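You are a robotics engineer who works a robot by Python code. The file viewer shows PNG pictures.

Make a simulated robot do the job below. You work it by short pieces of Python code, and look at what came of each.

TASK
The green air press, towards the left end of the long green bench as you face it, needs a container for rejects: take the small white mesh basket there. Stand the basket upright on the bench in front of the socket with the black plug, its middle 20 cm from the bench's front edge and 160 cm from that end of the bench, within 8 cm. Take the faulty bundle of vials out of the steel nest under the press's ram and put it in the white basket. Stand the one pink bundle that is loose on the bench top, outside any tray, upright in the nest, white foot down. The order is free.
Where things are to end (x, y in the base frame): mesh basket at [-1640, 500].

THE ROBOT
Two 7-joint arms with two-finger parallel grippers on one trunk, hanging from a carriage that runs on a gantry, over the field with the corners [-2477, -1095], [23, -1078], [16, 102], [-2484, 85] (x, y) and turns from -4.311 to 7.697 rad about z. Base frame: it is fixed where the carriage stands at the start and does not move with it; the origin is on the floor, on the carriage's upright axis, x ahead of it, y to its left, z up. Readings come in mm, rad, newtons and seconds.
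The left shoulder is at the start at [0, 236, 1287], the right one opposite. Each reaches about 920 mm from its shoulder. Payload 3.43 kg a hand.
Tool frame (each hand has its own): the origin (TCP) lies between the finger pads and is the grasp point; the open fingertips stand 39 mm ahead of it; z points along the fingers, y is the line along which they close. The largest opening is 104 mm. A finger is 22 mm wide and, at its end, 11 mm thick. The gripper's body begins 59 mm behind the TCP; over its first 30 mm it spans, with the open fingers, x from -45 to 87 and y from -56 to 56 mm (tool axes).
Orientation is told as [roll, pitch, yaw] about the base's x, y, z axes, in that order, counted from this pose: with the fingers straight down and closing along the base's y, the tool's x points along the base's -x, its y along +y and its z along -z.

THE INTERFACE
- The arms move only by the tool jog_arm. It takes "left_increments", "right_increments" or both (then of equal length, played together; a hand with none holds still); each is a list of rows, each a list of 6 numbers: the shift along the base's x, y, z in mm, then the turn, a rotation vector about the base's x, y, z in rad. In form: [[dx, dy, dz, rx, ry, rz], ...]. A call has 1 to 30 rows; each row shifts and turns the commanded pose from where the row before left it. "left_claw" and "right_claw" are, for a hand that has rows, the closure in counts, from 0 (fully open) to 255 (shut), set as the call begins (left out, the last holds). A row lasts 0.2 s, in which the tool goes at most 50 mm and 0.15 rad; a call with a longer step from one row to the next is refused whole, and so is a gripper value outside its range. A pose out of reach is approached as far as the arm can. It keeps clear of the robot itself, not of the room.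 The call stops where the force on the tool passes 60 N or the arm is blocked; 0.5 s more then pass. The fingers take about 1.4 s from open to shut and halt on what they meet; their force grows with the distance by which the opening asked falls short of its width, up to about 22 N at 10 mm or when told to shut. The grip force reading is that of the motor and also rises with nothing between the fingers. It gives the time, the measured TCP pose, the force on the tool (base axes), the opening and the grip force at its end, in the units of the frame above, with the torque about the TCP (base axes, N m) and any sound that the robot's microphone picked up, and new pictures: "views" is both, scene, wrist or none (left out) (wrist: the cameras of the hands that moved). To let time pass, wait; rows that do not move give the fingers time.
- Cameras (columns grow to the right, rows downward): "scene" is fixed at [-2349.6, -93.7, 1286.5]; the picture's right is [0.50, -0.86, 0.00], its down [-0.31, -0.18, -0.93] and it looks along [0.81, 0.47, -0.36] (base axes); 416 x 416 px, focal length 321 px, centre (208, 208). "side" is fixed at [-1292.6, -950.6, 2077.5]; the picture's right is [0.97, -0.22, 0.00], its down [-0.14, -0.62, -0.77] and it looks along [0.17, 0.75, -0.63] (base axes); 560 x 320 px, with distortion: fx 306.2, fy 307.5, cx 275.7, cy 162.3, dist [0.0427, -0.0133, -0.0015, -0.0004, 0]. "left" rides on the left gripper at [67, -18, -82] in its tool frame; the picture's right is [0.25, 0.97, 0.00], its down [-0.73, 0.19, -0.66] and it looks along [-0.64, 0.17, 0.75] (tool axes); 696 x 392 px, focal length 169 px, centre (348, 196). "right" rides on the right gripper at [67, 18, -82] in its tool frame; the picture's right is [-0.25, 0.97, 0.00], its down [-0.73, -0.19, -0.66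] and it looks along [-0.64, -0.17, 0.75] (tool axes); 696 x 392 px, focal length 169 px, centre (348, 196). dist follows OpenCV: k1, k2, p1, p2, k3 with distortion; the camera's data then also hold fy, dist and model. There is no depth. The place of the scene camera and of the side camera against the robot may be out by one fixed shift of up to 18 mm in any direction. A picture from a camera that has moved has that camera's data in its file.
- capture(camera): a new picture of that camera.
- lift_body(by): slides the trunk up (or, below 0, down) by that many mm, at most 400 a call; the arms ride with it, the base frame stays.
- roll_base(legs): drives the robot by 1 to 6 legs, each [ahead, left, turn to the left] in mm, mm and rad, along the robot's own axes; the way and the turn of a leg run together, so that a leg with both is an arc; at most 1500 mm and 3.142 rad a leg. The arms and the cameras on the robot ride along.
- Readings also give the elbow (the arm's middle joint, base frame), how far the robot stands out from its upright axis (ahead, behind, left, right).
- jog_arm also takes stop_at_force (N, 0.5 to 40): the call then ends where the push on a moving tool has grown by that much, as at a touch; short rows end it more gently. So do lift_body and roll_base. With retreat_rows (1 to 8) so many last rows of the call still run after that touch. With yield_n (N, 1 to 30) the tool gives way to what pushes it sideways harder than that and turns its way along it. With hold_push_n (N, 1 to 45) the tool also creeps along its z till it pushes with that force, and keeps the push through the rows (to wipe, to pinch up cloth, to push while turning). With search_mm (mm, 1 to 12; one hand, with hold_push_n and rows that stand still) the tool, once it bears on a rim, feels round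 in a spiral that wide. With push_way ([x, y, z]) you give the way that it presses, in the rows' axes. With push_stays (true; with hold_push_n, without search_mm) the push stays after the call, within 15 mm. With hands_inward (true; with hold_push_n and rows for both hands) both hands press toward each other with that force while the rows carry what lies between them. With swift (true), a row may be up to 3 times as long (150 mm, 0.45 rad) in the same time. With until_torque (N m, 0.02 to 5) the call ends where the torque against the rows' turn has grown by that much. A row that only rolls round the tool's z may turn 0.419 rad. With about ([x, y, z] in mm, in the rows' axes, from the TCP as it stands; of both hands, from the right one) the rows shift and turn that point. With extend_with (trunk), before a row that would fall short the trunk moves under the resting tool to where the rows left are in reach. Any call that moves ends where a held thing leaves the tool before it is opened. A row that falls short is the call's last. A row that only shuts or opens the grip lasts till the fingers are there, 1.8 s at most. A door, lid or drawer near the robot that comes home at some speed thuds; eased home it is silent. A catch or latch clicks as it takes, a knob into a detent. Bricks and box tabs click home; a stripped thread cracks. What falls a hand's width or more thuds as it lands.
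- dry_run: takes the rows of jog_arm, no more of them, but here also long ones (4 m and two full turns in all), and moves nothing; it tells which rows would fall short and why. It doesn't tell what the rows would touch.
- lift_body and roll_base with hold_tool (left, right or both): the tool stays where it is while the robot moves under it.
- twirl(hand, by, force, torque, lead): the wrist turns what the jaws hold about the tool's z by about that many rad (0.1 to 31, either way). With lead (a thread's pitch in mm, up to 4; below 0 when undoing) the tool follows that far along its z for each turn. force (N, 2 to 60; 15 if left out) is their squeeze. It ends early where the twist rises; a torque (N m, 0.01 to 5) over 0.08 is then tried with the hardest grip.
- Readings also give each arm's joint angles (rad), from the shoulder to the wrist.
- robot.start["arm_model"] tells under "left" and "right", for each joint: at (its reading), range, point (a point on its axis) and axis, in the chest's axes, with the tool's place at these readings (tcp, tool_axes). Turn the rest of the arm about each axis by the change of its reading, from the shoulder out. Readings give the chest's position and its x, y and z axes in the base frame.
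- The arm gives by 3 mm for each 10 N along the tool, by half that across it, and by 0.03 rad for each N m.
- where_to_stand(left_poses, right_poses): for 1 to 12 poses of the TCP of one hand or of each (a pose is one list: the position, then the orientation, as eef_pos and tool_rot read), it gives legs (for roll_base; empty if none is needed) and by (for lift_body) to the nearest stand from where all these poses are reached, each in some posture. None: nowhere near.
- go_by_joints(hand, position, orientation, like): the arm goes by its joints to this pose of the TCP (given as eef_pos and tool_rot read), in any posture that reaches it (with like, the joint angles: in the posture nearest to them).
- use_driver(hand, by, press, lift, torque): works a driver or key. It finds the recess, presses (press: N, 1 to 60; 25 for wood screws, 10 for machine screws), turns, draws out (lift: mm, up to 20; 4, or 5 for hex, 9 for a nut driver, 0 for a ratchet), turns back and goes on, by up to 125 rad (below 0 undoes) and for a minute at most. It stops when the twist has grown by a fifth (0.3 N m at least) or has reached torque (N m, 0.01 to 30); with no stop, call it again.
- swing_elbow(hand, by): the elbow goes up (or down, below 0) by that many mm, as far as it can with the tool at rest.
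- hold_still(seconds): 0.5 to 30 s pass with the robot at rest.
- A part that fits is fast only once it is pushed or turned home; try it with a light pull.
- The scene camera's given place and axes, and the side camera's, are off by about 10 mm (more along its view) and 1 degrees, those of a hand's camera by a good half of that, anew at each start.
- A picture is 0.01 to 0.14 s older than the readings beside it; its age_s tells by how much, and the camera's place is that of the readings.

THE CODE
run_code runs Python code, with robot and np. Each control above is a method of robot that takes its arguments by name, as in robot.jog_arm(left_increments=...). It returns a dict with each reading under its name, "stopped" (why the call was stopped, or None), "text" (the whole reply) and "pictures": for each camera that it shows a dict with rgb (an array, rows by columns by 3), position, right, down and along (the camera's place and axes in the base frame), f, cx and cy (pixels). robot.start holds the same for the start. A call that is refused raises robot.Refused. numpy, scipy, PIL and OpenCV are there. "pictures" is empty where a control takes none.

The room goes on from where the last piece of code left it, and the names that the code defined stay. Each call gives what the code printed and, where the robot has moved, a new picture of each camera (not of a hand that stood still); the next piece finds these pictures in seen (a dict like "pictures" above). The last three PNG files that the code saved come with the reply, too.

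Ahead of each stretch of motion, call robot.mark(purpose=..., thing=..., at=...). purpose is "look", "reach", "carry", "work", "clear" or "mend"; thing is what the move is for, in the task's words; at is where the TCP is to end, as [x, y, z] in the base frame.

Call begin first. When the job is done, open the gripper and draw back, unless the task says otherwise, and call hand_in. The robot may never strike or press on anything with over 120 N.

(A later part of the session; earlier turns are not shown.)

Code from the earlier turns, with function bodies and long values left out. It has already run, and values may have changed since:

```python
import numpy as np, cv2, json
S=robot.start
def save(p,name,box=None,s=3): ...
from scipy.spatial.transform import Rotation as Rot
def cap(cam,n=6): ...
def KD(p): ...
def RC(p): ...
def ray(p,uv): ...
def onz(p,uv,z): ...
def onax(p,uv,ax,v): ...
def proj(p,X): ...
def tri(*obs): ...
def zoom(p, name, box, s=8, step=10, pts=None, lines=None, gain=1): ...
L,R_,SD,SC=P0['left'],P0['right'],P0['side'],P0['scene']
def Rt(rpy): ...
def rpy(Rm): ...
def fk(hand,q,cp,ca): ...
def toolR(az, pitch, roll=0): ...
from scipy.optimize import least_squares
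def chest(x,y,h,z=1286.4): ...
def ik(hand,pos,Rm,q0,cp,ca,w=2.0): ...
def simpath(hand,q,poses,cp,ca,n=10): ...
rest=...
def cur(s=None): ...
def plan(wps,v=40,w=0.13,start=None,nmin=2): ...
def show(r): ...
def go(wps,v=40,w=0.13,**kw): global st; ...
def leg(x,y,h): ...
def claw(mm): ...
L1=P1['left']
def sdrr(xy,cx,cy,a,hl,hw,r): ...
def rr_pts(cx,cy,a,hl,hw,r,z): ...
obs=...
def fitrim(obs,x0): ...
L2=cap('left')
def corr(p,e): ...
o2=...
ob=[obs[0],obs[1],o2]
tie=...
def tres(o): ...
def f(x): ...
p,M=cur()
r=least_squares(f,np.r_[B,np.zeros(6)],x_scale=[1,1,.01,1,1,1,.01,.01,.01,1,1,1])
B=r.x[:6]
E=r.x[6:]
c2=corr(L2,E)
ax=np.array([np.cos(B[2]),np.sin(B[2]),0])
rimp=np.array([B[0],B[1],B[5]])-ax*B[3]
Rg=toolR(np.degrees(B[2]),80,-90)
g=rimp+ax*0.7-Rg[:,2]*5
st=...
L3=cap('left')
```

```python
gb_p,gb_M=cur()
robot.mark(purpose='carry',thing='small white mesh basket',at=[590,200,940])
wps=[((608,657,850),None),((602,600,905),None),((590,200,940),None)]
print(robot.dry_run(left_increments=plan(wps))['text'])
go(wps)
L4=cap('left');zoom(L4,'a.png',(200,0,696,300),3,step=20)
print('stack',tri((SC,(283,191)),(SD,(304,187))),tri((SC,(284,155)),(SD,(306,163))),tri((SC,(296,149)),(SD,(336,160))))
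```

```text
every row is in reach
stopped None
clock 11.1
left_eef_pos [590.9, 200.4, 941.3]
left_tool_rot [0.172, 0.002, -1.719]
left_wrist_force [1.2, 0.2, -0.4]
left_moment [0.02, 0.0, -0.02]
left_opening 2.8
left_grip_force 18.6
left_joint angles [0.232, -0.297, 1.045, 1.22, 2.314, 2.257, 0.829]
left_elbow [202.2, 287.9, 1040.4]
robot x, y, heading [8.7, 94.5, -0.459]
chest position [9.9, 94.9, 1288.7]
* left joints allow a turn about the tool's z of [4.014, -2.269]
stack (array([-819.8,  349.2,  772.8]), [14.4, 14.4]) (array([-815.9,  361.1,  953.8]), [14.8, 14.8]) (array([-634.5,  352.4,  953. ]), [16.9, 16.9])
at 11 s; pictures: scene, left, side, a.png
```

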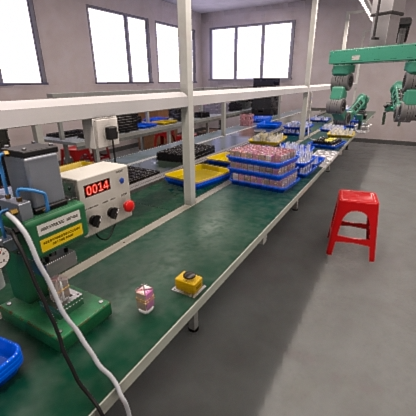

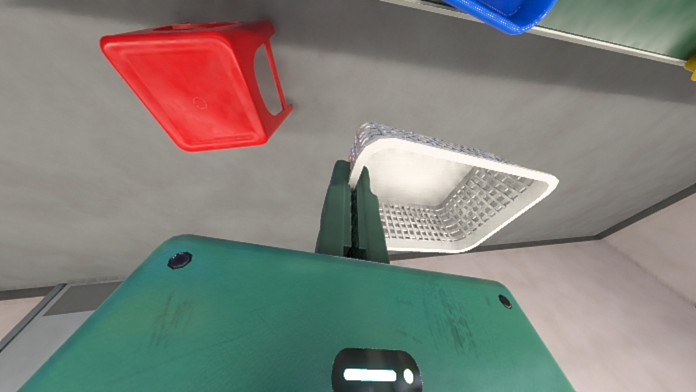

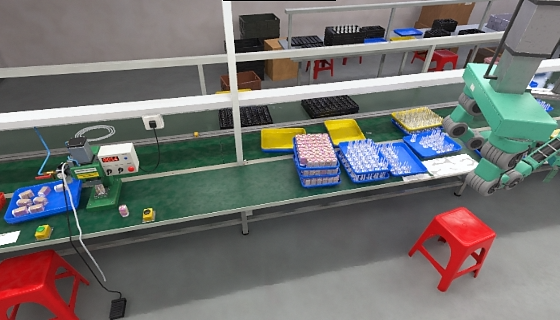

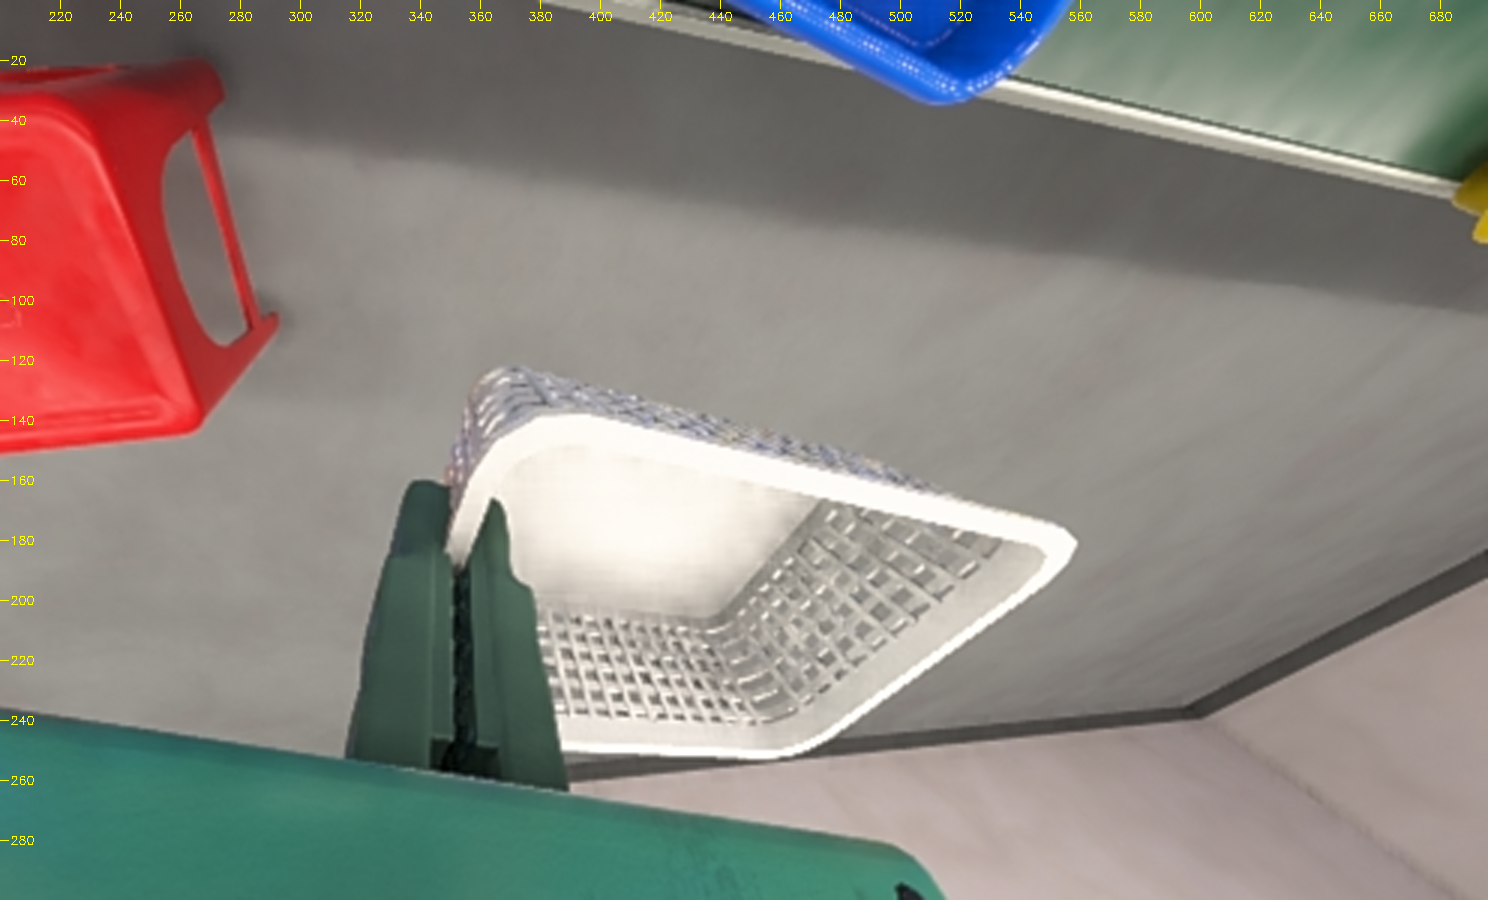

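```python
def leg2(a,b):
    th=b[2]-a[2]; c,s=np.cos(a[2]),np.sin(a[2])
    d=np.array([[c,s],[-s,c]])@(np.array(b[:2])-a[:2])
    if abs(th)>1e-4:
        V=np.array([[np.sin(th),-(1-np.cos(th))],[1-np.cos(th),np.sin(th)]])/th; d=np.linalg.solve(V,d)
    return [float(d[0]),float(d[1]),float(th)]
def along(a,l,t):
    th=l[2]*t+1e-9;V=np.array([[np.sin(th),-(1-np.cos(th))],[1-np.cos(th),np.sin(th)]])/th
    c,s=np.cos(a[2]),np.sin(a[2]);return np.r_[np.array(a[:2])+np.array([[c,-s],[s,c]])@V@np.array(l[:2])*t,a[2]+th]
A0=np.array([9.9,94.9,-0.457]);A1=np.array([-1390,-200,-0.2]);A2=np.array([-1490,-180,1.2])
legs=[leg2(A0,A1),leg2(A1,A2)];print(legs)
q=np.array(st['left_joint angles'])
farl=gb_M.T@(np.array([B[0],B[1],B[5]])+ax*80+np.array([-ax[1],ax[0],0])*52-gb_p)
for a,l in zip((A0,A1),legs):
    for t in np.linspace(0,1,7):
        b=along(a,l,t);cp,ca=chest(*b);P,M=fk('left',q,cp,ca)
        print(b.round(1),'tcp',P[-1].round(),'far corner',(P[-1]+M@farl).round(),'elbow',P[3].round())
cp,ca=chest(*A2)
q1=simpath('left',q,[('place',(-1640,422,804),toolR(90,80,-90)),('up',(-1640,410,870),toolR(90,80,-90))],cp,ca)
qn,e=ik('left',np.array([-1965,370,885]),toolR(93,15),np.array([0.9,0,0.4,1.0,1.5,-0.8,1.8]),cp,ca);print(qn,e)
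for t in np.linspace(0,1,11):
    P,M=fk('left',q1+(qn-q1)*t,cp,ca);print(P[-1].round(),M[:,2].round(2),M[:,0].round(2),P[5].round())
simpath('left',qn,rest,cp,ca)
```

```text
[[-1233.293201588066, -732.786687646045, 0.257], [-84.93840339356929, 71.16529781313514, 1.4]]
[ 9.9 94.9 -0.5] tcp [591. 201. 939.] far corner [755. 231. 935.] elbow [ 202.  286. 1039.]
[-228.    70.9   -0.4] tcp [348. 201. 939.] far corner [511. 239. 935.] elbow [ -44.  270. 1039.]
[-464.6   36.7   -0.4] tcp [105. 192. 939.] far corner [266. 236. 935.] elbow [-290.  244. 1039.]
[-699.5   -7.5   -0.3] tcp [-137.  172.  939.] far corner [ 22. 223. 935.] elbow [-534.  207. 1039.]
[-932.4  -61.8   -0.3] tcp [-378.  141.  939.] far corner [-221.  199.  935.] elbow [-776.  160. 1039.]
[-1162.7  -126.     -0.2] tcp [-618.  101.  939.] far corner [-463.  165.  935.] elbow [-1016.   102.  1039.]
[-1390.   -200.     -0.2] tcp [-855.   50.  939.] far corner [-704.  121.  935.] elbow [-1253.    34.  1039.]
[-1390.   -200.     -0.2] tcp [-855.   50.  939.] far corner [-704.  121.  935.] elbow [-1253.    34.  1039.]
[-1403.1  -187.      0. ] tcp [-941.  180.  939.] far corner [-810.  284.  935.] elbow [-1324.    72.  1039.]
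[-1418.8  -177.4     0.3] tcp [-1054.   286.   939.] far corner [-950.  418.  935.] elbow [-1402.    93.  1039.]
[-1436.3  -171.7     0.5] tcp [-1188.   364.   939.] far corner [-1118.   516.   935.] elbow [-1482.    95.  1039.]
[-1454.7  -170.3     0.7] tcp [-1337.   408.   939.] far corner [-1304.   572.   935.] elbow [-1561.    79.  1039.]
[-1472.9  -173.1     1. ] tcp [-1492.   417.   939.] far corner [-1498.   584.   935.] elbow [-1634.    45.  1039.]
[-1490.   -180.      1.2] tcp [-1645.   390.   939.] far corner [-1690.   551.   935.] elbow [-1697.    -5.  1039.]
place [ 0.23 -0.11  0.73  1.05  2.55  1.81  1.15] err 0.0 0.0 elbow [-1695.    10.  1016.] wrist [-1640.   385.  1015.]
up [ 0.22 -0.2   0.87  1.15  2.44  2.02  1.04] err 0.0 0.0 elbow [-1695.     3.  1025.] wrist [-1640.   373.  1081.]
[ 1.13  -0.468  0.559  1.463  1.423 -0.861  2.067] 0.02549839872276155
[-1640.   410.   870.] [ 0.    0.17 -0.98] [-1. -0. -0.] [-1640.   373.  1081.]
[-1735.   443.   871.] [-0.24  0.35 -0.9 ] [-0.97 -0.1   0.22] [-1683.   368.  1065.]
[-1823.   463.   889.] [-0.46  0.48 -0.75] [-0.89 -0.2   0.41] [-1725.   359.  1049.]
[-1895.   470.   917.] [-0.61  0.58 -0.54] [-0.77 -0.27  0.57] [-1765.   345.  1033.]
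[-1947.   469.   949.] [-0.68  0.66 -0.32] [-0.64 -0.32  0.7 ] [-1802.   328.  1018.]
[-1980.   463.   976.] [-0.67  0.73 -0.13] [-0.51 -0.32  0.8 ] [-1836.   307.  1004.]
[-1995.   455.   991.] [-0.59  0.81  0.  ] [-0.39 -0.29  0.88] [-1867.   282.   990.]
[-1996.   444.   990.] [-0.47  0.88  0.06] [-0.27 -0.21  0.94] [-1895.   255.   977.]
[-1989.   429.   971.] [-0.33  0.95  0.03] [-0.17 -0.09  0.98] [-1919.   226.   964.]
[-1977.   405.   934.] [-0.18  0.98 -0.08] [-0.09  0.07  0.99] [-1939.   195.   952.]
[-1965.   370.   885.] [-0.05  0.96 -0.26] [-0.01  0.26  0.97] [-1954.   163.   940.]
prenest [ 1.09 -0.35  0.52  1.35  1.43 -0.81  2.02] err 0.0 0.0 elbow [-1716.   -87.   982.] wrist [-1964.   193.   925.]
nest [ 0.97 -0.02  0.41  1.05  1.44 -0.64  1.92] err 0.0 0.0 elbow [-1763.   -17.   990.] wrist [-1971.   288.   905.]
out [ 1.11 -0.39  0.54  1.39  1.42 -0.84  2.06] err 0.0 0.0 elbow [-1710.   -94.   983.] wrist [-1964.   183.   935.]
mid [ 0.57 -1.15  1.66  1.04  0.56 -0.99  3.  ] err 25.1 25.1 elbow [-1703.  -130.  1097.] wrist [-1777.   238.  1052.]
drop [ 0.39  0.15  1.12  0.03  0.67 -1.25  3.  ] err 103.0 103.0 elbow [-1714.    95.  1114.] wrist [-1721.   448.   979.]
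up [ 0.4  -0.26  1.66  0.03  0.68 -1.28  3.  ] err 111.3 111.3 elbow [-1713.    30.  1140.] wrist [-1724.   398.  1053.]
prepink [ 1.06 -0.94  0.77  1.46  1.7  -0.77  1.65] err 0.0 92.5 elbow [-1632.  -188.  1026.] wrist [-1856.    83.   885.]
pink [ 0.91 -0.69  0.7   1.26  1.73 -0.61  1.56] err 0.0 0.0 elbow [-1677.  -150.  1001.] wrist [-1856.   148.   850.]
at 11 s; pictures: none, as the robot has not moved
```

```python
h=0.96; sh=np.array([-1825,-40]); A2=np.r_[sh-236*np.array([-np.sin(h),np.cos(h)]),h];print(A2)
cp,ca=chest(*A2)
print('arrive',fk('left',q,cp,ca)[0][-1])
q1=simpath('left',q,[('place',(-1640,422,804),toolR(90,80,-90))],cp,ca)
DZ=100
cp,ca=chest(*A2,z=1286+DZ)
rest=[('m1',(-1730,350,885),toolR(95,35,-40)),('m2',(-1830,340,875),toolR(90,5)),('prenest',(-1982,370,865),toolR(90,5)),('nest',(-1982,490,855),toolR(90,5)),('out',(-1982,390,880),toolR(90,5)),('m2',(-1830,370,880),toolR(90,5)),('mid',(-1680,400,885),toolR(90,40)),('drop',(-1640,500,800),toolR(90,83)),('up',(-1640,480,860),toolR(90,80)),('m1',(-1730,350,875),toolR(95,30)),('prepink',(-1856,280,815),toolR(90,5)),('pink',(-1856,352,795),toolR(90,5)),('prenest',(-1982,400,880),toolR(90,5))]
simpath('left',q1,rest,cp,ca)
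def dry_other(poses,A,dzs):
    cpn=np.array(st['chest position']);Cn=np.array(st['chest axes']).T
    Cn=Rot.from_matrix(Cn).as_matrix()
    p,M=cur();rows=[]
    for (n,pp,MM),dz in zip(poses,dzs):
        cp,ca=chest(*A,z=1286.4+dz);T=Cn@ca
        p2=cpn+T@(np.array(pp)-cp);M2=T@MM
        rows.append([*(p2-p),*Rot.from_matrix(M2@M.T).as_rotvec()]);p,M=p2,M2
    print(robot.dry_run(left_increments=np.array(rows).tolist())['text'])
dry_other([('place',(-1640,422,804),toolR(90,80,-90))]+rest,A2,[0]+[DZ]*len(rest))
```

```text
[-1631.671  -175.351     0.96 ]
arrive [-1647.247   414.792   938.537]
place [ 0.2  -0.19  0.74  1.14  2.49  1.85  1.39] err 0.0 0.0 elbow [-1791.    38.  1009.] wrist [-1640.   385.  1015.]
m1 [ 0.14 -0.81  0.55  1.66  2.17  0.78  1.49] err 0.0 0.0 elbow [-1881.  -150.  1109.] wrist [-1715.   175.  1008.]
m2 [ 0.63 -1.01  0.84  1.14 -0.16  0.58  3.  ] err 1.8 1.8 elbow [-1823.  -166.  1134.] wrist [-1827.   126.   893.]
prenest [ 1.11 -0.81  1.48  0.03 -0.72  1.07  3.  ] err 46.1 46.1 elbow [-1831.   -29.  1171.] wrist [-1933.   160.   860.]
nest [ 0.96 -0.28  1.05  0.03 -0.52  0.9   3.  ] err 40.2 45.5 elbow [-1857.    49.  1140.] wrist [-1940.   280.   852.]
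out [ 1.06 -0.82  1.54  0.03 -0.63  0.99  3.  ] err 47.0 47.0 elbow [-1832.   -26.  1179.] wrist [-1930.   180.   877.]
m2 [ 0.64 -1.15  1.66  0.26 -0.26  0.84  2.95] err 0.0 42.2 elbow [-1824.   -76.  1197.] wrist [-1830.   156.   899.]
mid [ 0.13 -1.09  1.66  0.63  2.19  0.61  0.89] err 0.0 11.1 elbow [-1837.   -63.  1195.] wrist [-1680.   236.  1023.]
drop [0.27 0.34 0.79 0.03 2.75 1.23 0.03] err 0.0 0.0 elbow [-1752.   163.  1198.] wrist [-1640.   474.  1013.]
up [ 0.25 -0.01  1.23  0.09  2.69  1.36  0.01] err 0.0 0.0 elbow [-1767.   112.  1204.] wrist [-1640.   443.  1071.]
m1 [ 0.11 -1.15  1.21  1.12  1.78  0.62  1.3 ] err 0.0 0.0 elbow [-1873.  -129.  1161.] wrist [-1714.   165.   982.]
prepink [ 0.89 -1.1   1.48  0.15 -0.65  1.14  3.  ] err 0.2 2.1 elbow [-1811.   -87.  1177.] wrist [-1856.    66.   834.]
pink [ 0.78 -0.76  1.28  0.06 -0.5   1.06  2.98] err 0.0 0.0 elbow [-1825.   -37.  1147.] wrist [-1856.   138.   814.]
prenest [ 1.04 -0.79  1.51  0.03 -0.61  0.97  3.  ] err 46.7 46.7 elbow [-1834.   -21.  1176.] wrist [-1930.   190.   877.]
left hand would fall short: row 3, 4, 5, 6, 7, 14 (row 3: joint 7 at its end (1 is at the shoulder); short by 5.0 mm and 0.035 rad; another posture of the arm reaches the last pose; with extend_with the robot looks for a place from which the rows are in reach)
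at 11 s; pictures: scene, side
```

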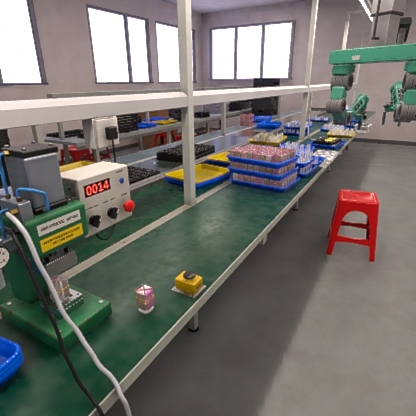

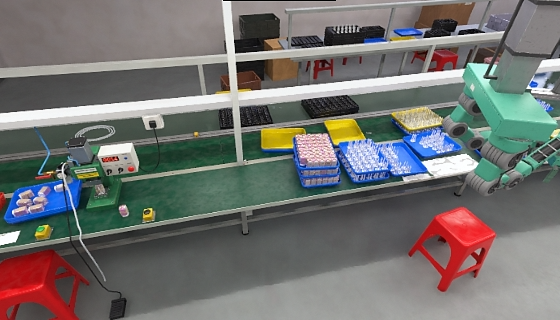

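```python
h=0.2; sh=np.array([-2030,10]); A2=np.r_[sh-236*np.array([-np.sin(h),np.cos(h)]),h];print(A2)
cp,ca=chest(*A2)
print('arrive',fk('left',q,cp,ca)[0][-1],'right',fk('right',S['right_joint angles'],cp,ca)[0][-1])
q1=simpath('left',q,[('place',(-1640,422,804),toolR(90,80,-90))],cp,ca)
rest=[('m1',(-1730,370,885),toolR(92,45,-50)),('prenest',(-1975,370,865),toolR(90,7)),('nest',(-1982,490,855),toolR(90,7)),('out',(-1982,390,880),toolR(90,7)),('m2',(-1830,380,880),toolR(90,20)),('mid',(-1660,420,875),toolR(90,50)),('drop',(-1640,495,795),toolR(90,72)),('up',(-1640,470,860),toolR(90,70)),('m1',(-1730,350,875),toolR(90,35)),('prepink',(-1856,280,815),toolR(90,7)),('pink',(-1856,352,795),toolR(90,7)),('prenest',(-1982,400,880),toolR(90,7))]
for DZ in (0,70):
    print('DZ',DZ);cp,ca=chest(*A2,z=1286+DZ)
    simpath('left',q1,rest,cp,ca)
    dry_other([('place',(-1640,422,804),toolR(90,80,-90))]+rest,A2,[0]+[DZ]*len(rest))
A1=np.array([-1250,-130,-0.3]);legs=[leg2(A0,A1),leg2(A1,A2)];print(legs)
for a,l in zip((A0,A1),legs):
    for t in np.linspace(0,1,6):
        b=along(a,l,t);cp,ca=chest(*b);P,M=fk('left',q,cp,ca)
        print(b.round(1),'tcp',P[-1].round(),'far corner',(P[-1]+M@farl).round(),'elbow',P[3].round())
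```

```text
[-1983.114  -221.296     0.2  ]
arrive [-1587.842   217.192   938.537] right [-1605.154   -81.284  1025.653]
place [0.57 0.16 0.58 0.88 2.45 1.81 1.81] err 0.0 0.0 elbow [-1913.   123.  1033.] wrist [-1640.   385.  1015.]
DZ 0
m1 [ 0.4  -0.55  0.8   1.51  2.01  1.59  1.42] err 0.0 0.0 elbow [-2036.     6.  1001.] wrist [-1725.   218.  1037.]
prenest [ 1.01 -0.96  0.37  1.86  1.03  0.45  1.96] err 0.1 0.1 elbow [-2097.  -169.  1038.] wrist [-1975.   157.   891.]
nest [ 1.19 -0.64  0.45  1.57  1.14  0.22  1.92] err 0.0 0.0 elbow [-2046.   -79.   991.] wrist [-1982.   277.   881.]
out [ 1.09 -0.96  0.42  1.86  1.08  0.35  1.93] err 0.0 0.0 elbow [-2080.  -165.  1035.] wrist [-1982.   177.   906.]
m2 [ 0.5  -0.92  0.8   1.6   1.68  1.04  1.11] err 0.0 0.0 elbow [-2114.   -61.  1023.] wrist [-1830.   178.   953.]
mid [ 0.43 -0.3   0.96  1.04  2.12  1.54  0.53] err 0.0 0.0 elbow [-1965.    58.  1027.] wrist [-1660.   282.  1039.]
drop [0.62 0.29 0.65 0.55 2.48 1.5  0.36] err 0.0 0.0 elbow [-1894.   156.  1067.] wrist [-1640.   429.   999.]
up [0.58 0.1  0.87 0.7  2.38 1.7  0.28] err 0.0 0.0 elbow [-1909.   130.  1064.] wrist [-1640.   397.  1062.]
m1 [ 0.3  -0.72  0.93  1.42  1.86  1.42  0.81] err 0.0 0.0 elbow [-2062.    -7.  1014.] wrist [-1730.   174.   998.]
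prepink [ 0.12 -0.95  0.62  1.48  1.14  1.46  1.54] err 0.0 0.0 elbow [-2170.   -36.  1026.] wrist [-1856.    67.   841.]
pink [ 0.44 -0.8   0.59  1.37  1.12  1.1   1.7 ] err 0.0 0.0 elbow [-2121.   -57.  1007.] wrist [-1856.   139.   821.]
prenest [ 1.11 -1.03  0.61  1.73  1.02  0.34  2.  ] err 0.0 0.0 elbow [-2075.  -155.  1040.] wrist [-1982.   187.   906.]
every row is in reach
DZ 70
m1 [ 0.4  -0.49  0.69  1.41  2.04  1.43  1.59] err 0.0 0.0 elbow [-2036.     5.  1062.] wrist [-1725.   218.  1037.]
prenest [ 1.01 -0.83  0.31  1.64  0.73  0.55  2.23] err 0.1 0.1 elbow [-2088.  -146.  1088.] wrist [-1975.   157.   891.]
nest [ 1.19 -0.48  0.29  1.41  0.58  0.33  2.43] err 0.0 0.0 elbow [-2042.   -58.  1047.] wrist [-1982.   277.   881.]
out [ 1.09 -0.82  0.33  1.66  0.71  0.44  2.28] err 0.0 0.0 elbow [-2074.  -144.  1085.] wrist [-1982.   177.   906.]
m2 [ 0.5  -0.79  0.68  1.45  1.57  0.98  1.32] err 0.0 0.0 elbow [-2103.   -52.  1078.] wrist [-1830.   178.   953.]
mid [ 0.43 -0.23  0.82  0.96  2.15  1.37  0.68] err 0.0 0.0 elbow [-1963.    59.  1085.] wrist [-1660.   282.  1039.]
drop [0.62 0.46 0.42 0.42 2.55 1.27 0.49] err 0.0 0.0 elbow [-1880.   170.  1136.] wrist [-1640.   429.   999.]
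up [0.58 0.17 0.71 0.63 2.45 1.51 0.4 ] err 0.0 0.0 elbow [-1905.   134.  1122.] wrist [-1640.   397.  1062.]
m1 [ 0.3  -0.62  0.8   1.3   1.84  1.3   0.99] err 0.0 0.0 elbow [-2056.    -4.  1072.] wrist [-1730.   174.   998.]
prepink [ 0.12 -0.76  0.5   1.27  1.08  1.47  1.7 ] err 0.0 0.0 elbow [-2140.   -26.  1073.] wrist [-1856.    67.   841.]
pink [ 0.44 -0.6   0.45  1.15  0.99  1.14  1.88] err 0.0 0.0 elbow [-2093.   -37.  1058.] wrist [-1856.   139.   821.]
prenest [ 1.11 -0.87  0.49  1.55  0.67  0.44  2.32] err 0.0 0.0 elbow [-2069.  -133.  1088.] wrist [-1982.   187.   906.]
every row is in reach
[[-1088.735439231951, -675.2419970438091, 0.15700000000000003], [-735.2701171541567, -129.16329985653746, 0.5]]
[ 9.9 94.9 -0.5] tcp [591. 201. 939.] far corner [755. 231. 935.] elbow [ 202.  286. 1039.]
[-244.7   65.8   -0.4] tcp [333. 190. 939.] far corner [496. 225. 935.] elbow [ -59.  263. 1039.]
[-498.2   28.7   -0.4] tcp [ 75. 171. 939.] far corner [237. 211. 935.] elbow [-319.  232. 1039.]
[-750.4  -16.3   -0.4] tcp [-182.  144.  939.] far corner [-21. 189. 935.] elbow [-577.  192. 1039.]
[-1001.1   -69.2    -0.3] tcp [-438.  108.  939.] far corner [-279.  159.  935.] elbow [-835.  145. 1039.]
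[-1250.   -130.     -0.3] tcp [-693.   65.  939.] far corner [-535.  121.  935.] elbow [-1090.    89.  1039.]
[-1250.   -130.     -0.3] tcp [-693.   65.  939.] far corner [-535.  121.  935.] elbow [-1090.    89.  1039.]
[-1398.8  -118.7    -0.2] tcp [-864.  131.  939.] far corner [-712.  202.  935.] elbow [-1262.   115.  1039.]
[-1548.   -122.2    -0.1] tcp [-1041.   180.   939.] far corner [-897.  266.  935.] elbow [-1435.   124.  1039.]
[-1696.1  -140.7     0. ] tcp [-1222.   211.   939.] far corner [-1087.   310.   935.] elbow [-1608.   116.  1039.]
[-1841.6  -173.8     0.1] tcp [-1405.   223.   939.] far corner [-1281.   336.   935.] elbow [-1780.    90.  1039.]
[-1983.1  -221.3     0.2] tcp [-1588.   217.   939.] far corner [-1476.   342.   935.] elbow [-1948.    48.  1039.]
at 11 s; pictures: scene, side
```

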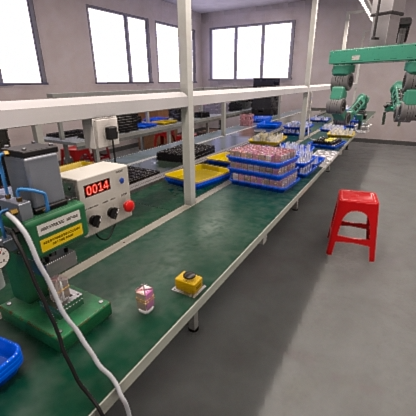

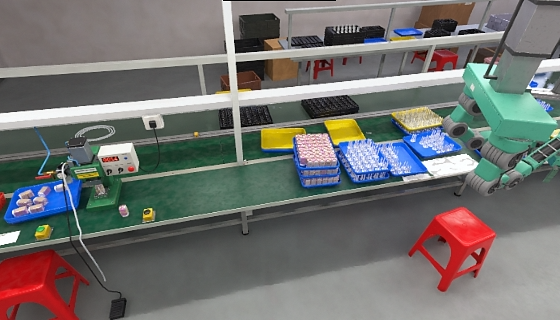

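```python
SC0=cap('scene',16);SD0=cap('side',16)
robot.mark(purpose='carry',thing='small white mesh basket',at=[-1588,217,940])
st=robot.roll_base(legs=legs);show(st)
L5=cap('left');save(L5,'a.png',s=2)
```

```text
stopped None
clock 21.4
left_eef_pos [-1575.4, 218.4, 940.4]
left_tool_rot [0.171, 0.001, -1.063]
left_wrist_force [-0.3, 0.2, -0.7]
left_moment [0.01, 0.03, 0.01]
left_opening 2.8
left_grip_force 19.0
left_joint angles [0.232, -0.297, 1.045, 1.22, 2.314, 2.257, 0.827]
left_elbow [-1937.4, 47.8, 1041.4]
robot x, y, heading [-1973.9, -219.9, 0.2]
chest position [-1970.4, -221.1, 1287.9]
at 21 s; pictures: scene, right, left, side, a.png
```

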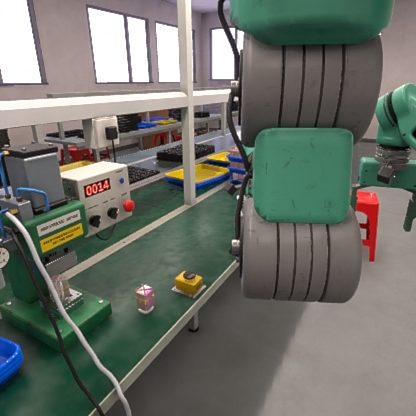

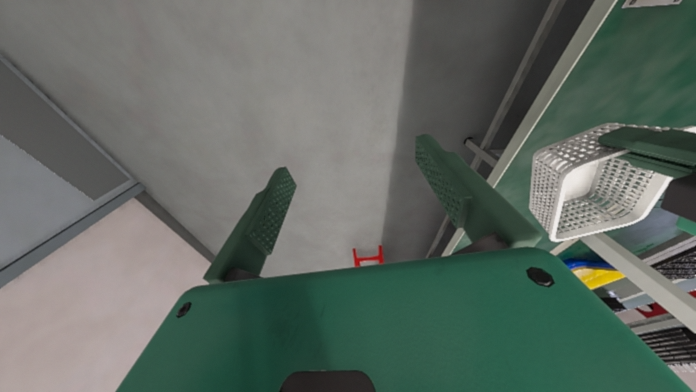

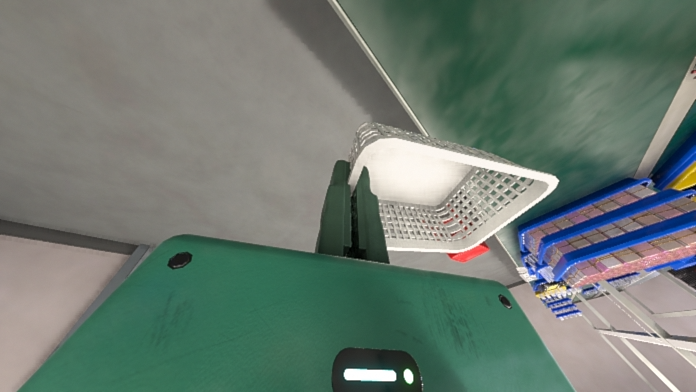

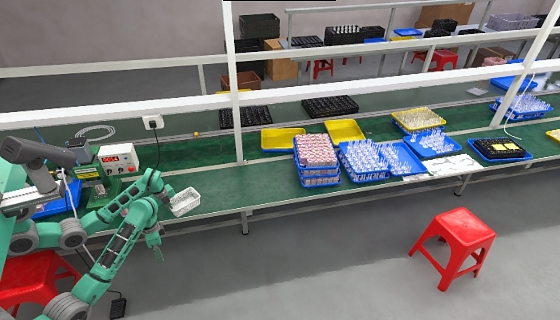

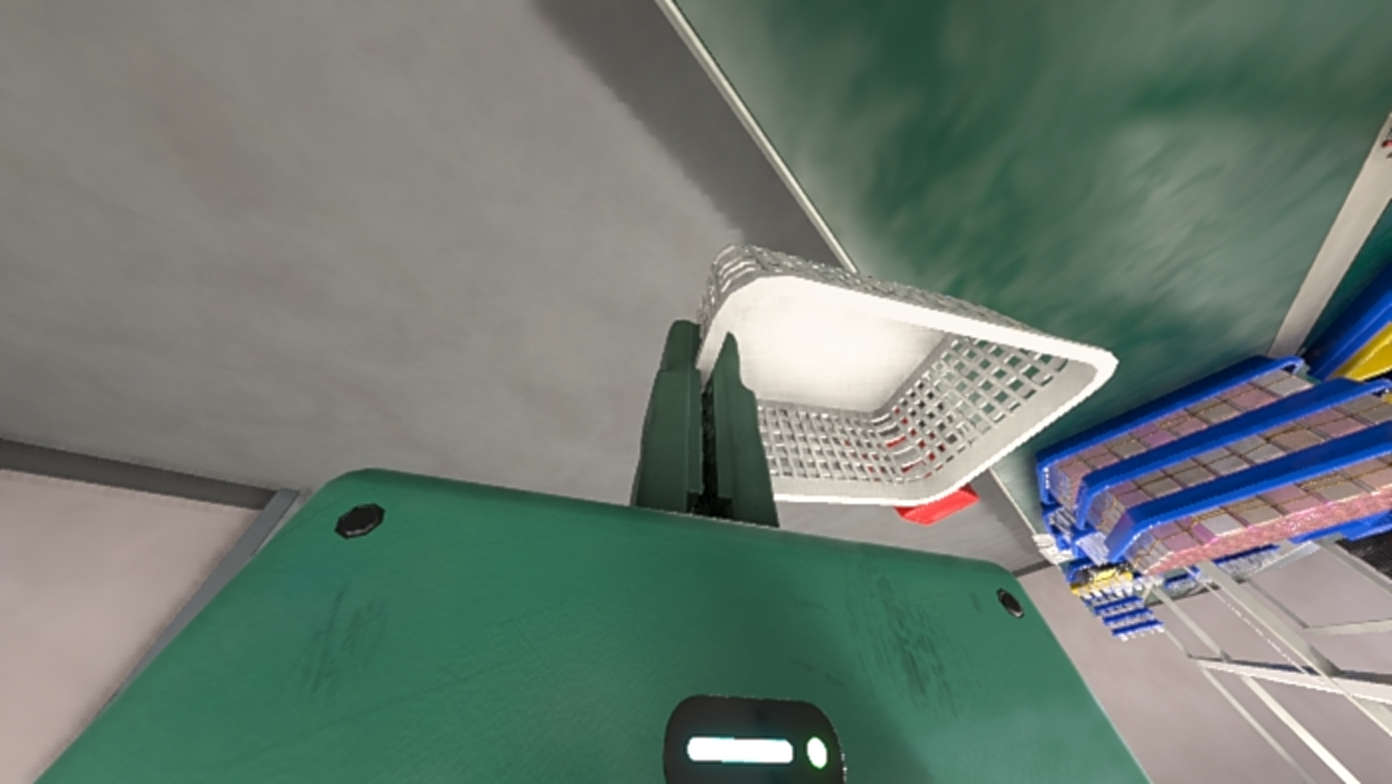

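```python
Rz=Rot.from_euler('z',np.pi/2-B[2]).as_matrix()
Mp=Rz@gb_M
off=Rz@(np.array([B[0],B[1],gb_p[2]])-gb_p)
tp=np.array([-1638,498,gb_p[2]])-off;print(tp)
robot.mark(purpose='carry',thing='small white mesh basket',at=tp.tolist())
wps=[(tp+[3,-10,70],Mp),(tp+[0,0,10],Mp)]
print(robot.dry_run(left_increments=plan(wps))['text'])
go(wps)
st=robot.jog_arm(left_increments=[[0,0,-2,0,0,0]]*8,stop_at_force=2.5);show(st)
L6=cap('left');save(L6,'a.png',s=2)
```

```text
[-1635.893   419.627   803.6  ]
every row is in reach
stopped None
clock 25.0
left_eef_pos [-1636.6, 421.5, 815.7]
left_tool_rot [0.171, -0.001, -0.005]
left_wrist_force [-0.2, -0.1, -0.3]
left_moment [-0.03, 0.01, -0.02]
left_opening 2.8
left_grip_force 18.6
left_joint angles [0.572, 0.133, 0.578, 0.951, 2.426, 1.869, 1.761]
left_elbow [-1906.3, 117.8, 1033.4]
robot x, y, heading [-1974.1, -220.0, 0.2]
chest position [-1970.5, -221.0, 1287.9]
* left joints allow a turn about the tool's z of [4.887, -1.222]
stopped stopped in row 7 (left hand): the force on the tool changed by as much as was asked; the commanded pose now lies on the row's line, as far along as the tool got
clock 26.9
left_eef_pos [-1637.0, 422.1, 803.5]
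left_tool_rot [0.171, -0.001, -0.005]
left_wrist_force [-0.6, -0.3, 1.0]
left_moment [-0.02, 0.04, 0.03]
left_opening 2.8
left_grip_force 18.7
left_joint angles [0.572, 0.143, 0.553, 0.939, 2.442, 1.834, 1.782]
left_elbow [-1905.5, 119.5, 1025.1]
robot x, y, heading [-1974.1, -220.0, 0.2]
chest position [-1970.5, -221.1, 1287.9]
* left joints allow a turn about the tool's z of [4.887, -1.222]
* stopped in row 7 (left hand) the force on the tool changed by as much as was asked; the commanded pose now lies on the row's line, as far along as the tool got
at 27 s; pictures: scene, left, side, a.png
```

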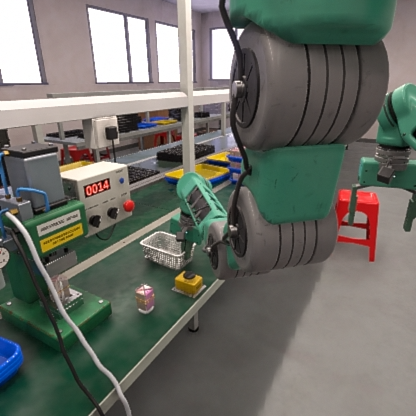

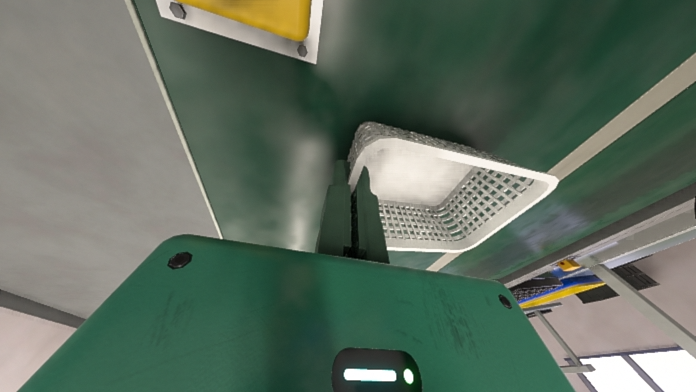

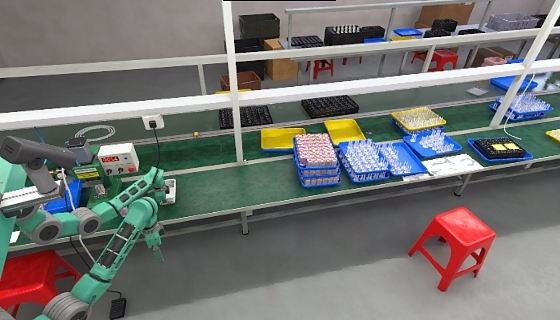

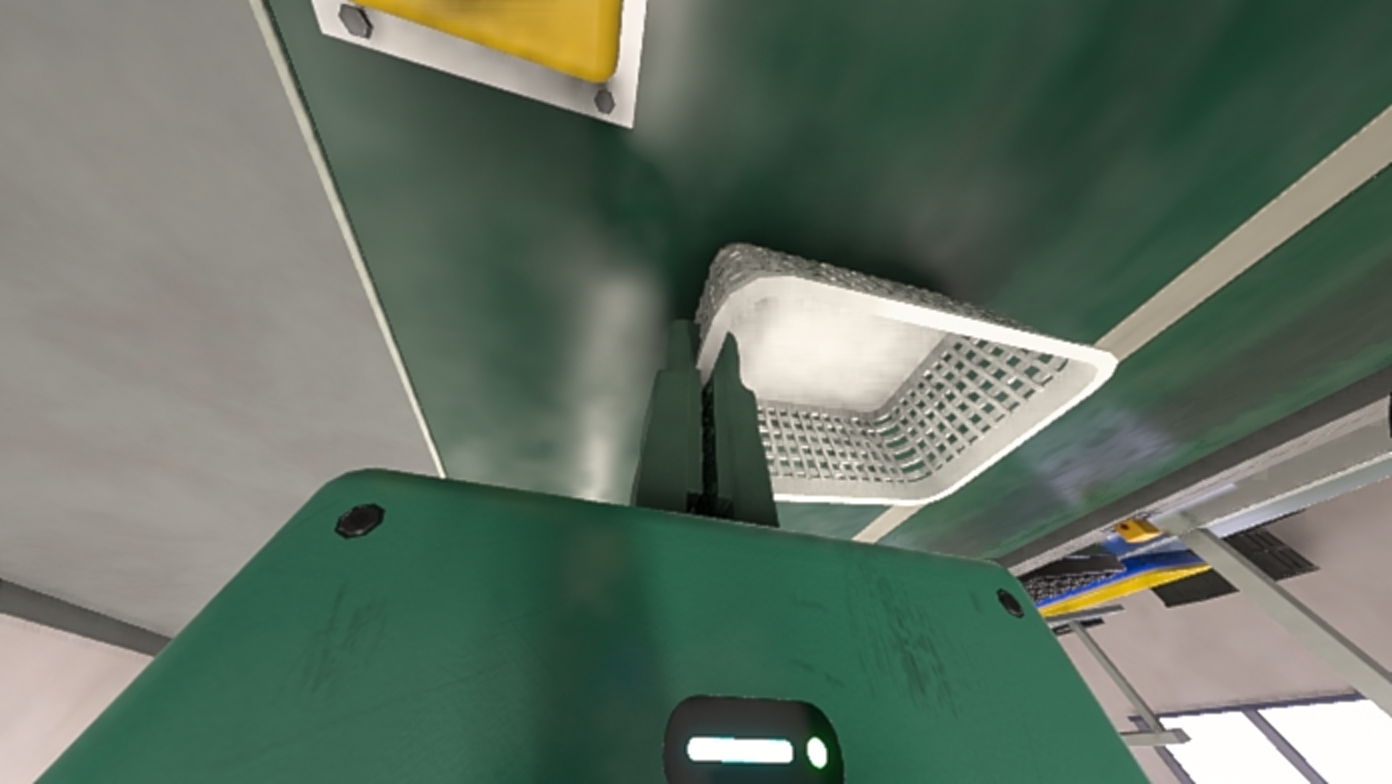

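```python
SC6=cap('scene',10);st6=st
robot.mark(purpose='clear',thing='small white mesh basket',at=[-1637,422,874])
st=robot.jog_arm(left_increments=[[0]*6],left_claw=claw(68));show(st)
st=robot.lift_body(by=70);show(st)
L7=cap('left');SC7=cap('scene',10);st7=st
zoom(corr(L7,E),'a.png',(150,0,560,260),3,step=20,lines=[rr_pts(-1639,500.5,np.pi/2,B[3],B[4],14,B[5])])
zoom(SC7,'b.png',(110,190,240,320),9,lines=[rr_pts(-1639,500.5,np.pi/2,B[3],B[4],14,B[5])])
```

```text
stopped None
clock 28.5
left_eef_pos [-1636.5, 422.3, 803.4]
left_tool_rot [0.169, 0.003, 0.001]
left_wrist_force [-0.3, 0.5, 0.0]
left_moment [0.01, -0.01, 0.03]
left_opening 67.8
left_grip_force 0.1
left_joint angles [0.571, 0.148, 0.55, 0.935, 2.44, 1.836, 1.791]
left_elbow [-1904.4, 121.4, 1026.3]
robot x, y, heading [-1974.1, -220.0, 0.2]
chest position [-1970.6, -221.1, 1287.9]
* left_mean force [0.08, 0.19, 0.09]
* right_mean force [0.05, 0.01, -0.17]
* left joints allow a turn about the tool's z of [4.887, -1.222]
stopped None
clock 29.9
left_eef_pos [-1636.7, 421.9, 874.1]
left_tool_rot [0.169, 0.003, 0.001]
left_wrist_force [-0.2, 0.8, 0.3]
left_moment [0.0, -0.04, -0.01]
left_opening 67.8
left_grip_force 0.0
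left_joint angles [0.571, 0.145, 0.56, 0.929, 2.442, 1.834, 1.791]
left_elbow [-1906.9, 118.8, 1100.2]
robot x, y, heading [-1974.2, -220.0, 0.2]
chest position [-1970.1, -221.0, 1358.0]
at 30 s; pictures: scene, right, left, side, a.png, b.png
```

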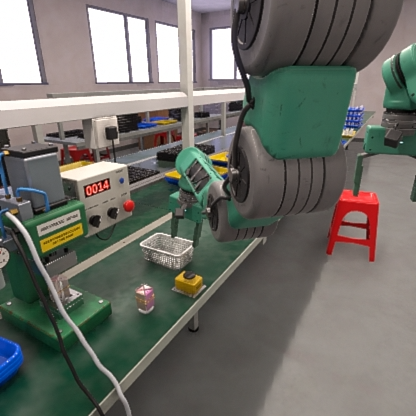

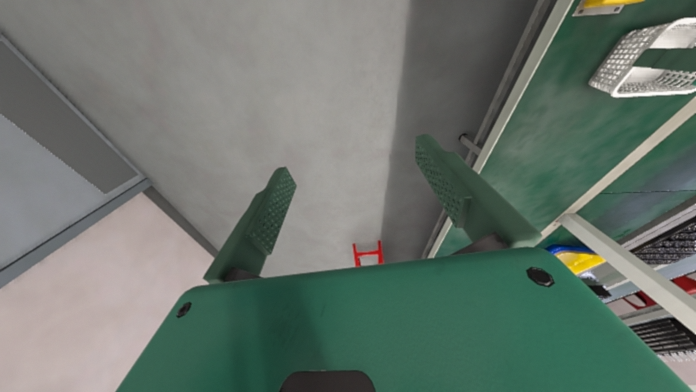

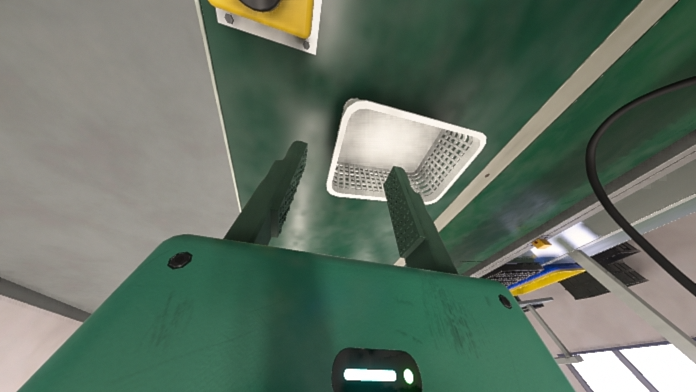

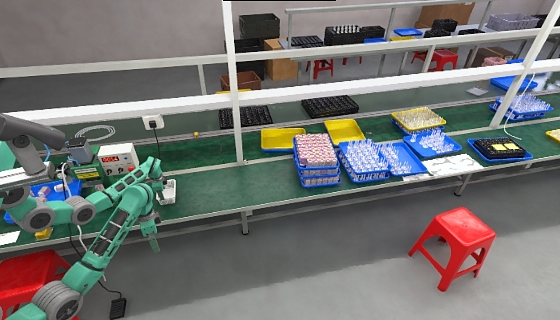

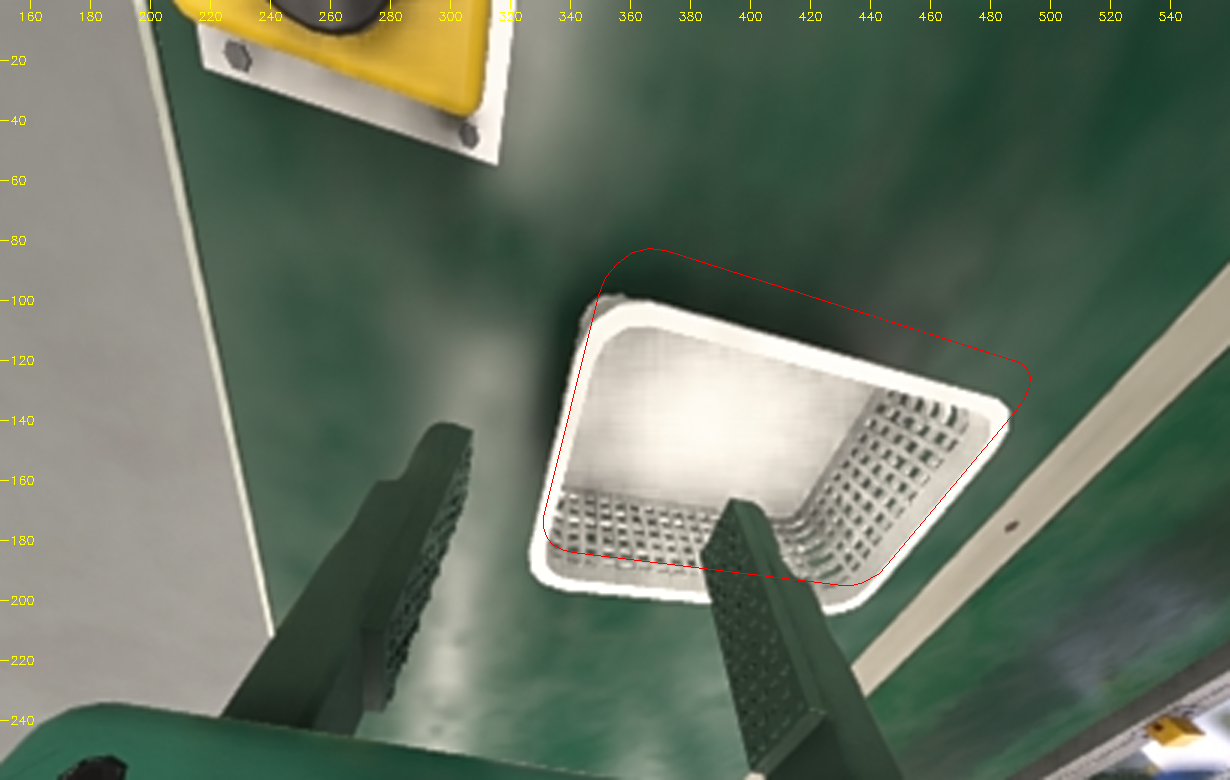

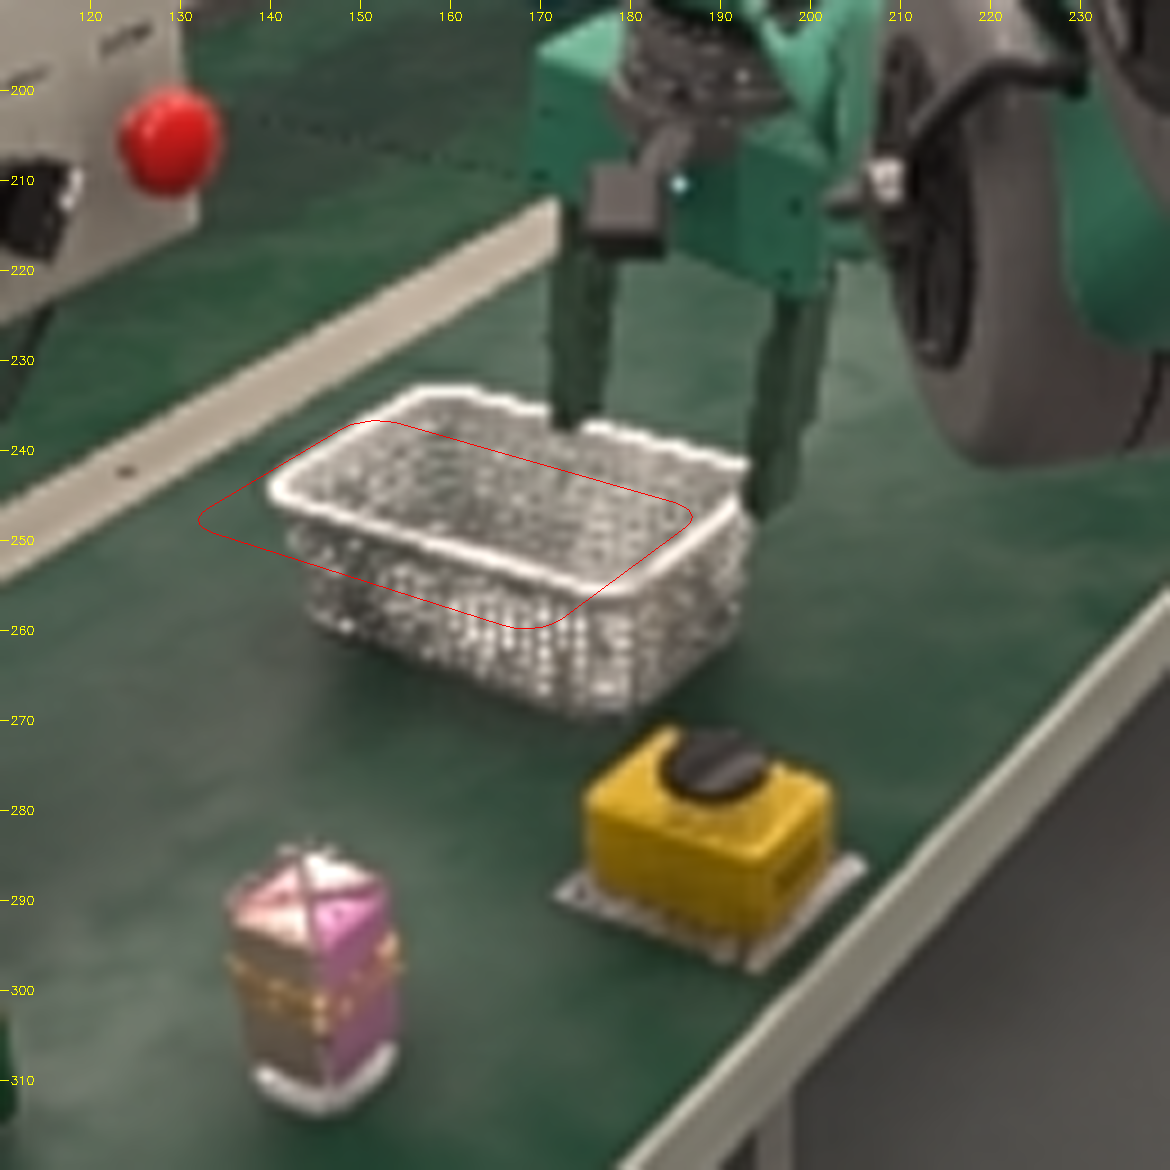

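```python
o7=(L7,[(380,106.5),(410,115),(440,124.5),(470,133),(478,150),(464,169),(447,190),(380,199),(350,196.7),(333,170),(338,148),(344,125)])
U3=[(410,146),(450,155),(500,167),(535,175.5),(540,198),(515,216),(485,237),(440,250.5),(400,249),(356,174),(365,158)]
for nm,o in (('L2',o2),('L3',(L3,U3)),('L6',(L6,U3)),('L7',o7)):
  for z in (800,806,812):
    c=corr(o[0],E);xy=np.array([onz(c,uv,z)[:2] for uv in o[1]])
    x0=np.r_[xy.mean(0),-0.15 if nm in('L2','L3') else 1.57,78,50]
    r=least_squares(lambda x:sdrr(xy,*x,14),x0);print(nm,z,r.x,r.fun.std().round(2))
print(tres([(corr(L6,E),(316.3,63.7)),(corr(L7,E),(315.7,55))]),tres([(corr(L6,E),(161.5,17)),(corr(L7,E),(217.5,23))]))
print('rail dot',onz(corr(L7,E),(487,175.3),745),onz(SC0,(124,242.3),745))
for c,s in ((L6,st6),(L7,st7)):
    p,M=cur(s);print(M.T@(c['position']-p),(RC(c)@M).round(3).tolist())
print(gb_M.T@(L3['position']-gb_p))
```

```text
L2 800 [690.045 647.419  -0.144  78.985  50.184] 0.58
L2 806 [685.915 650.871  -0.144  75.923  48.239] 0.55
L2 812 [681.785 654.324  -0.144  72.861  46.294] 0.53
L3 800 [696.736 625.759  -0.181  86.137  53.725] 0.54
L3 806 [689.06  633.237  -0.18   79.831  49.777] 0.49
L3 812 [681.364 640.722  -0.18   73.544  45.831] 0.43
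L6 800 [-1620.363   507.8       1.537    84.929    53.115] 0.49
L6 806 [-1626.71    499.068     1.537    78.593    49.135] 0.44
L6 812 [-1633.061   490.317     1.537    72.277    45.156] 0.38
L7 800 [-1622.945   502.88      1.578    79.043    51.955] 0.9
L7 806 [-1626.161   498.412     1.578    75.897    49.888] 0.86
L7 812 [-1629.377   493.944     1.578    72.752    47.82 ] 0.83
(array([-1690.093,   395.044,   712.036]), array([-0.92 ,  0.039,  0.666, -0.018])) (array([-1691.024,   311.454,   732.294]), array([ 0.648,  1.432, -0.271, -0.913]))
rail dot [-1605.613   709.931   745.   ] [-1591.943   705.815   745.   ]
[ 68.461 -18.988 -81.285] [[0.251, 0.968, 0.001], [-0.731, 0.19, -0.656], [-0.635, 0.164, 0.755]]
[ 67.863 -19.563 -81.143] [[0.255, 0.967, 0.002], [-0.728, 0.193, -0.658], [-0.637, 0.166, 0.753]]
[ 67.589 -17.685 -82.307]
at 30 s; pictures: none, as the robot has not moved
```

```python
zoom(L1,'a.png',(160,120,500,290),5,gain=1.8)
zoom(L2,'b.png',(250,135,450,280),7,gain=1.8)
zoom(L4,'c.png',(290,145,420,275),8,gain=1.8)
```

```text
at 30 s; pictures: a.png, b.png, c.png
```

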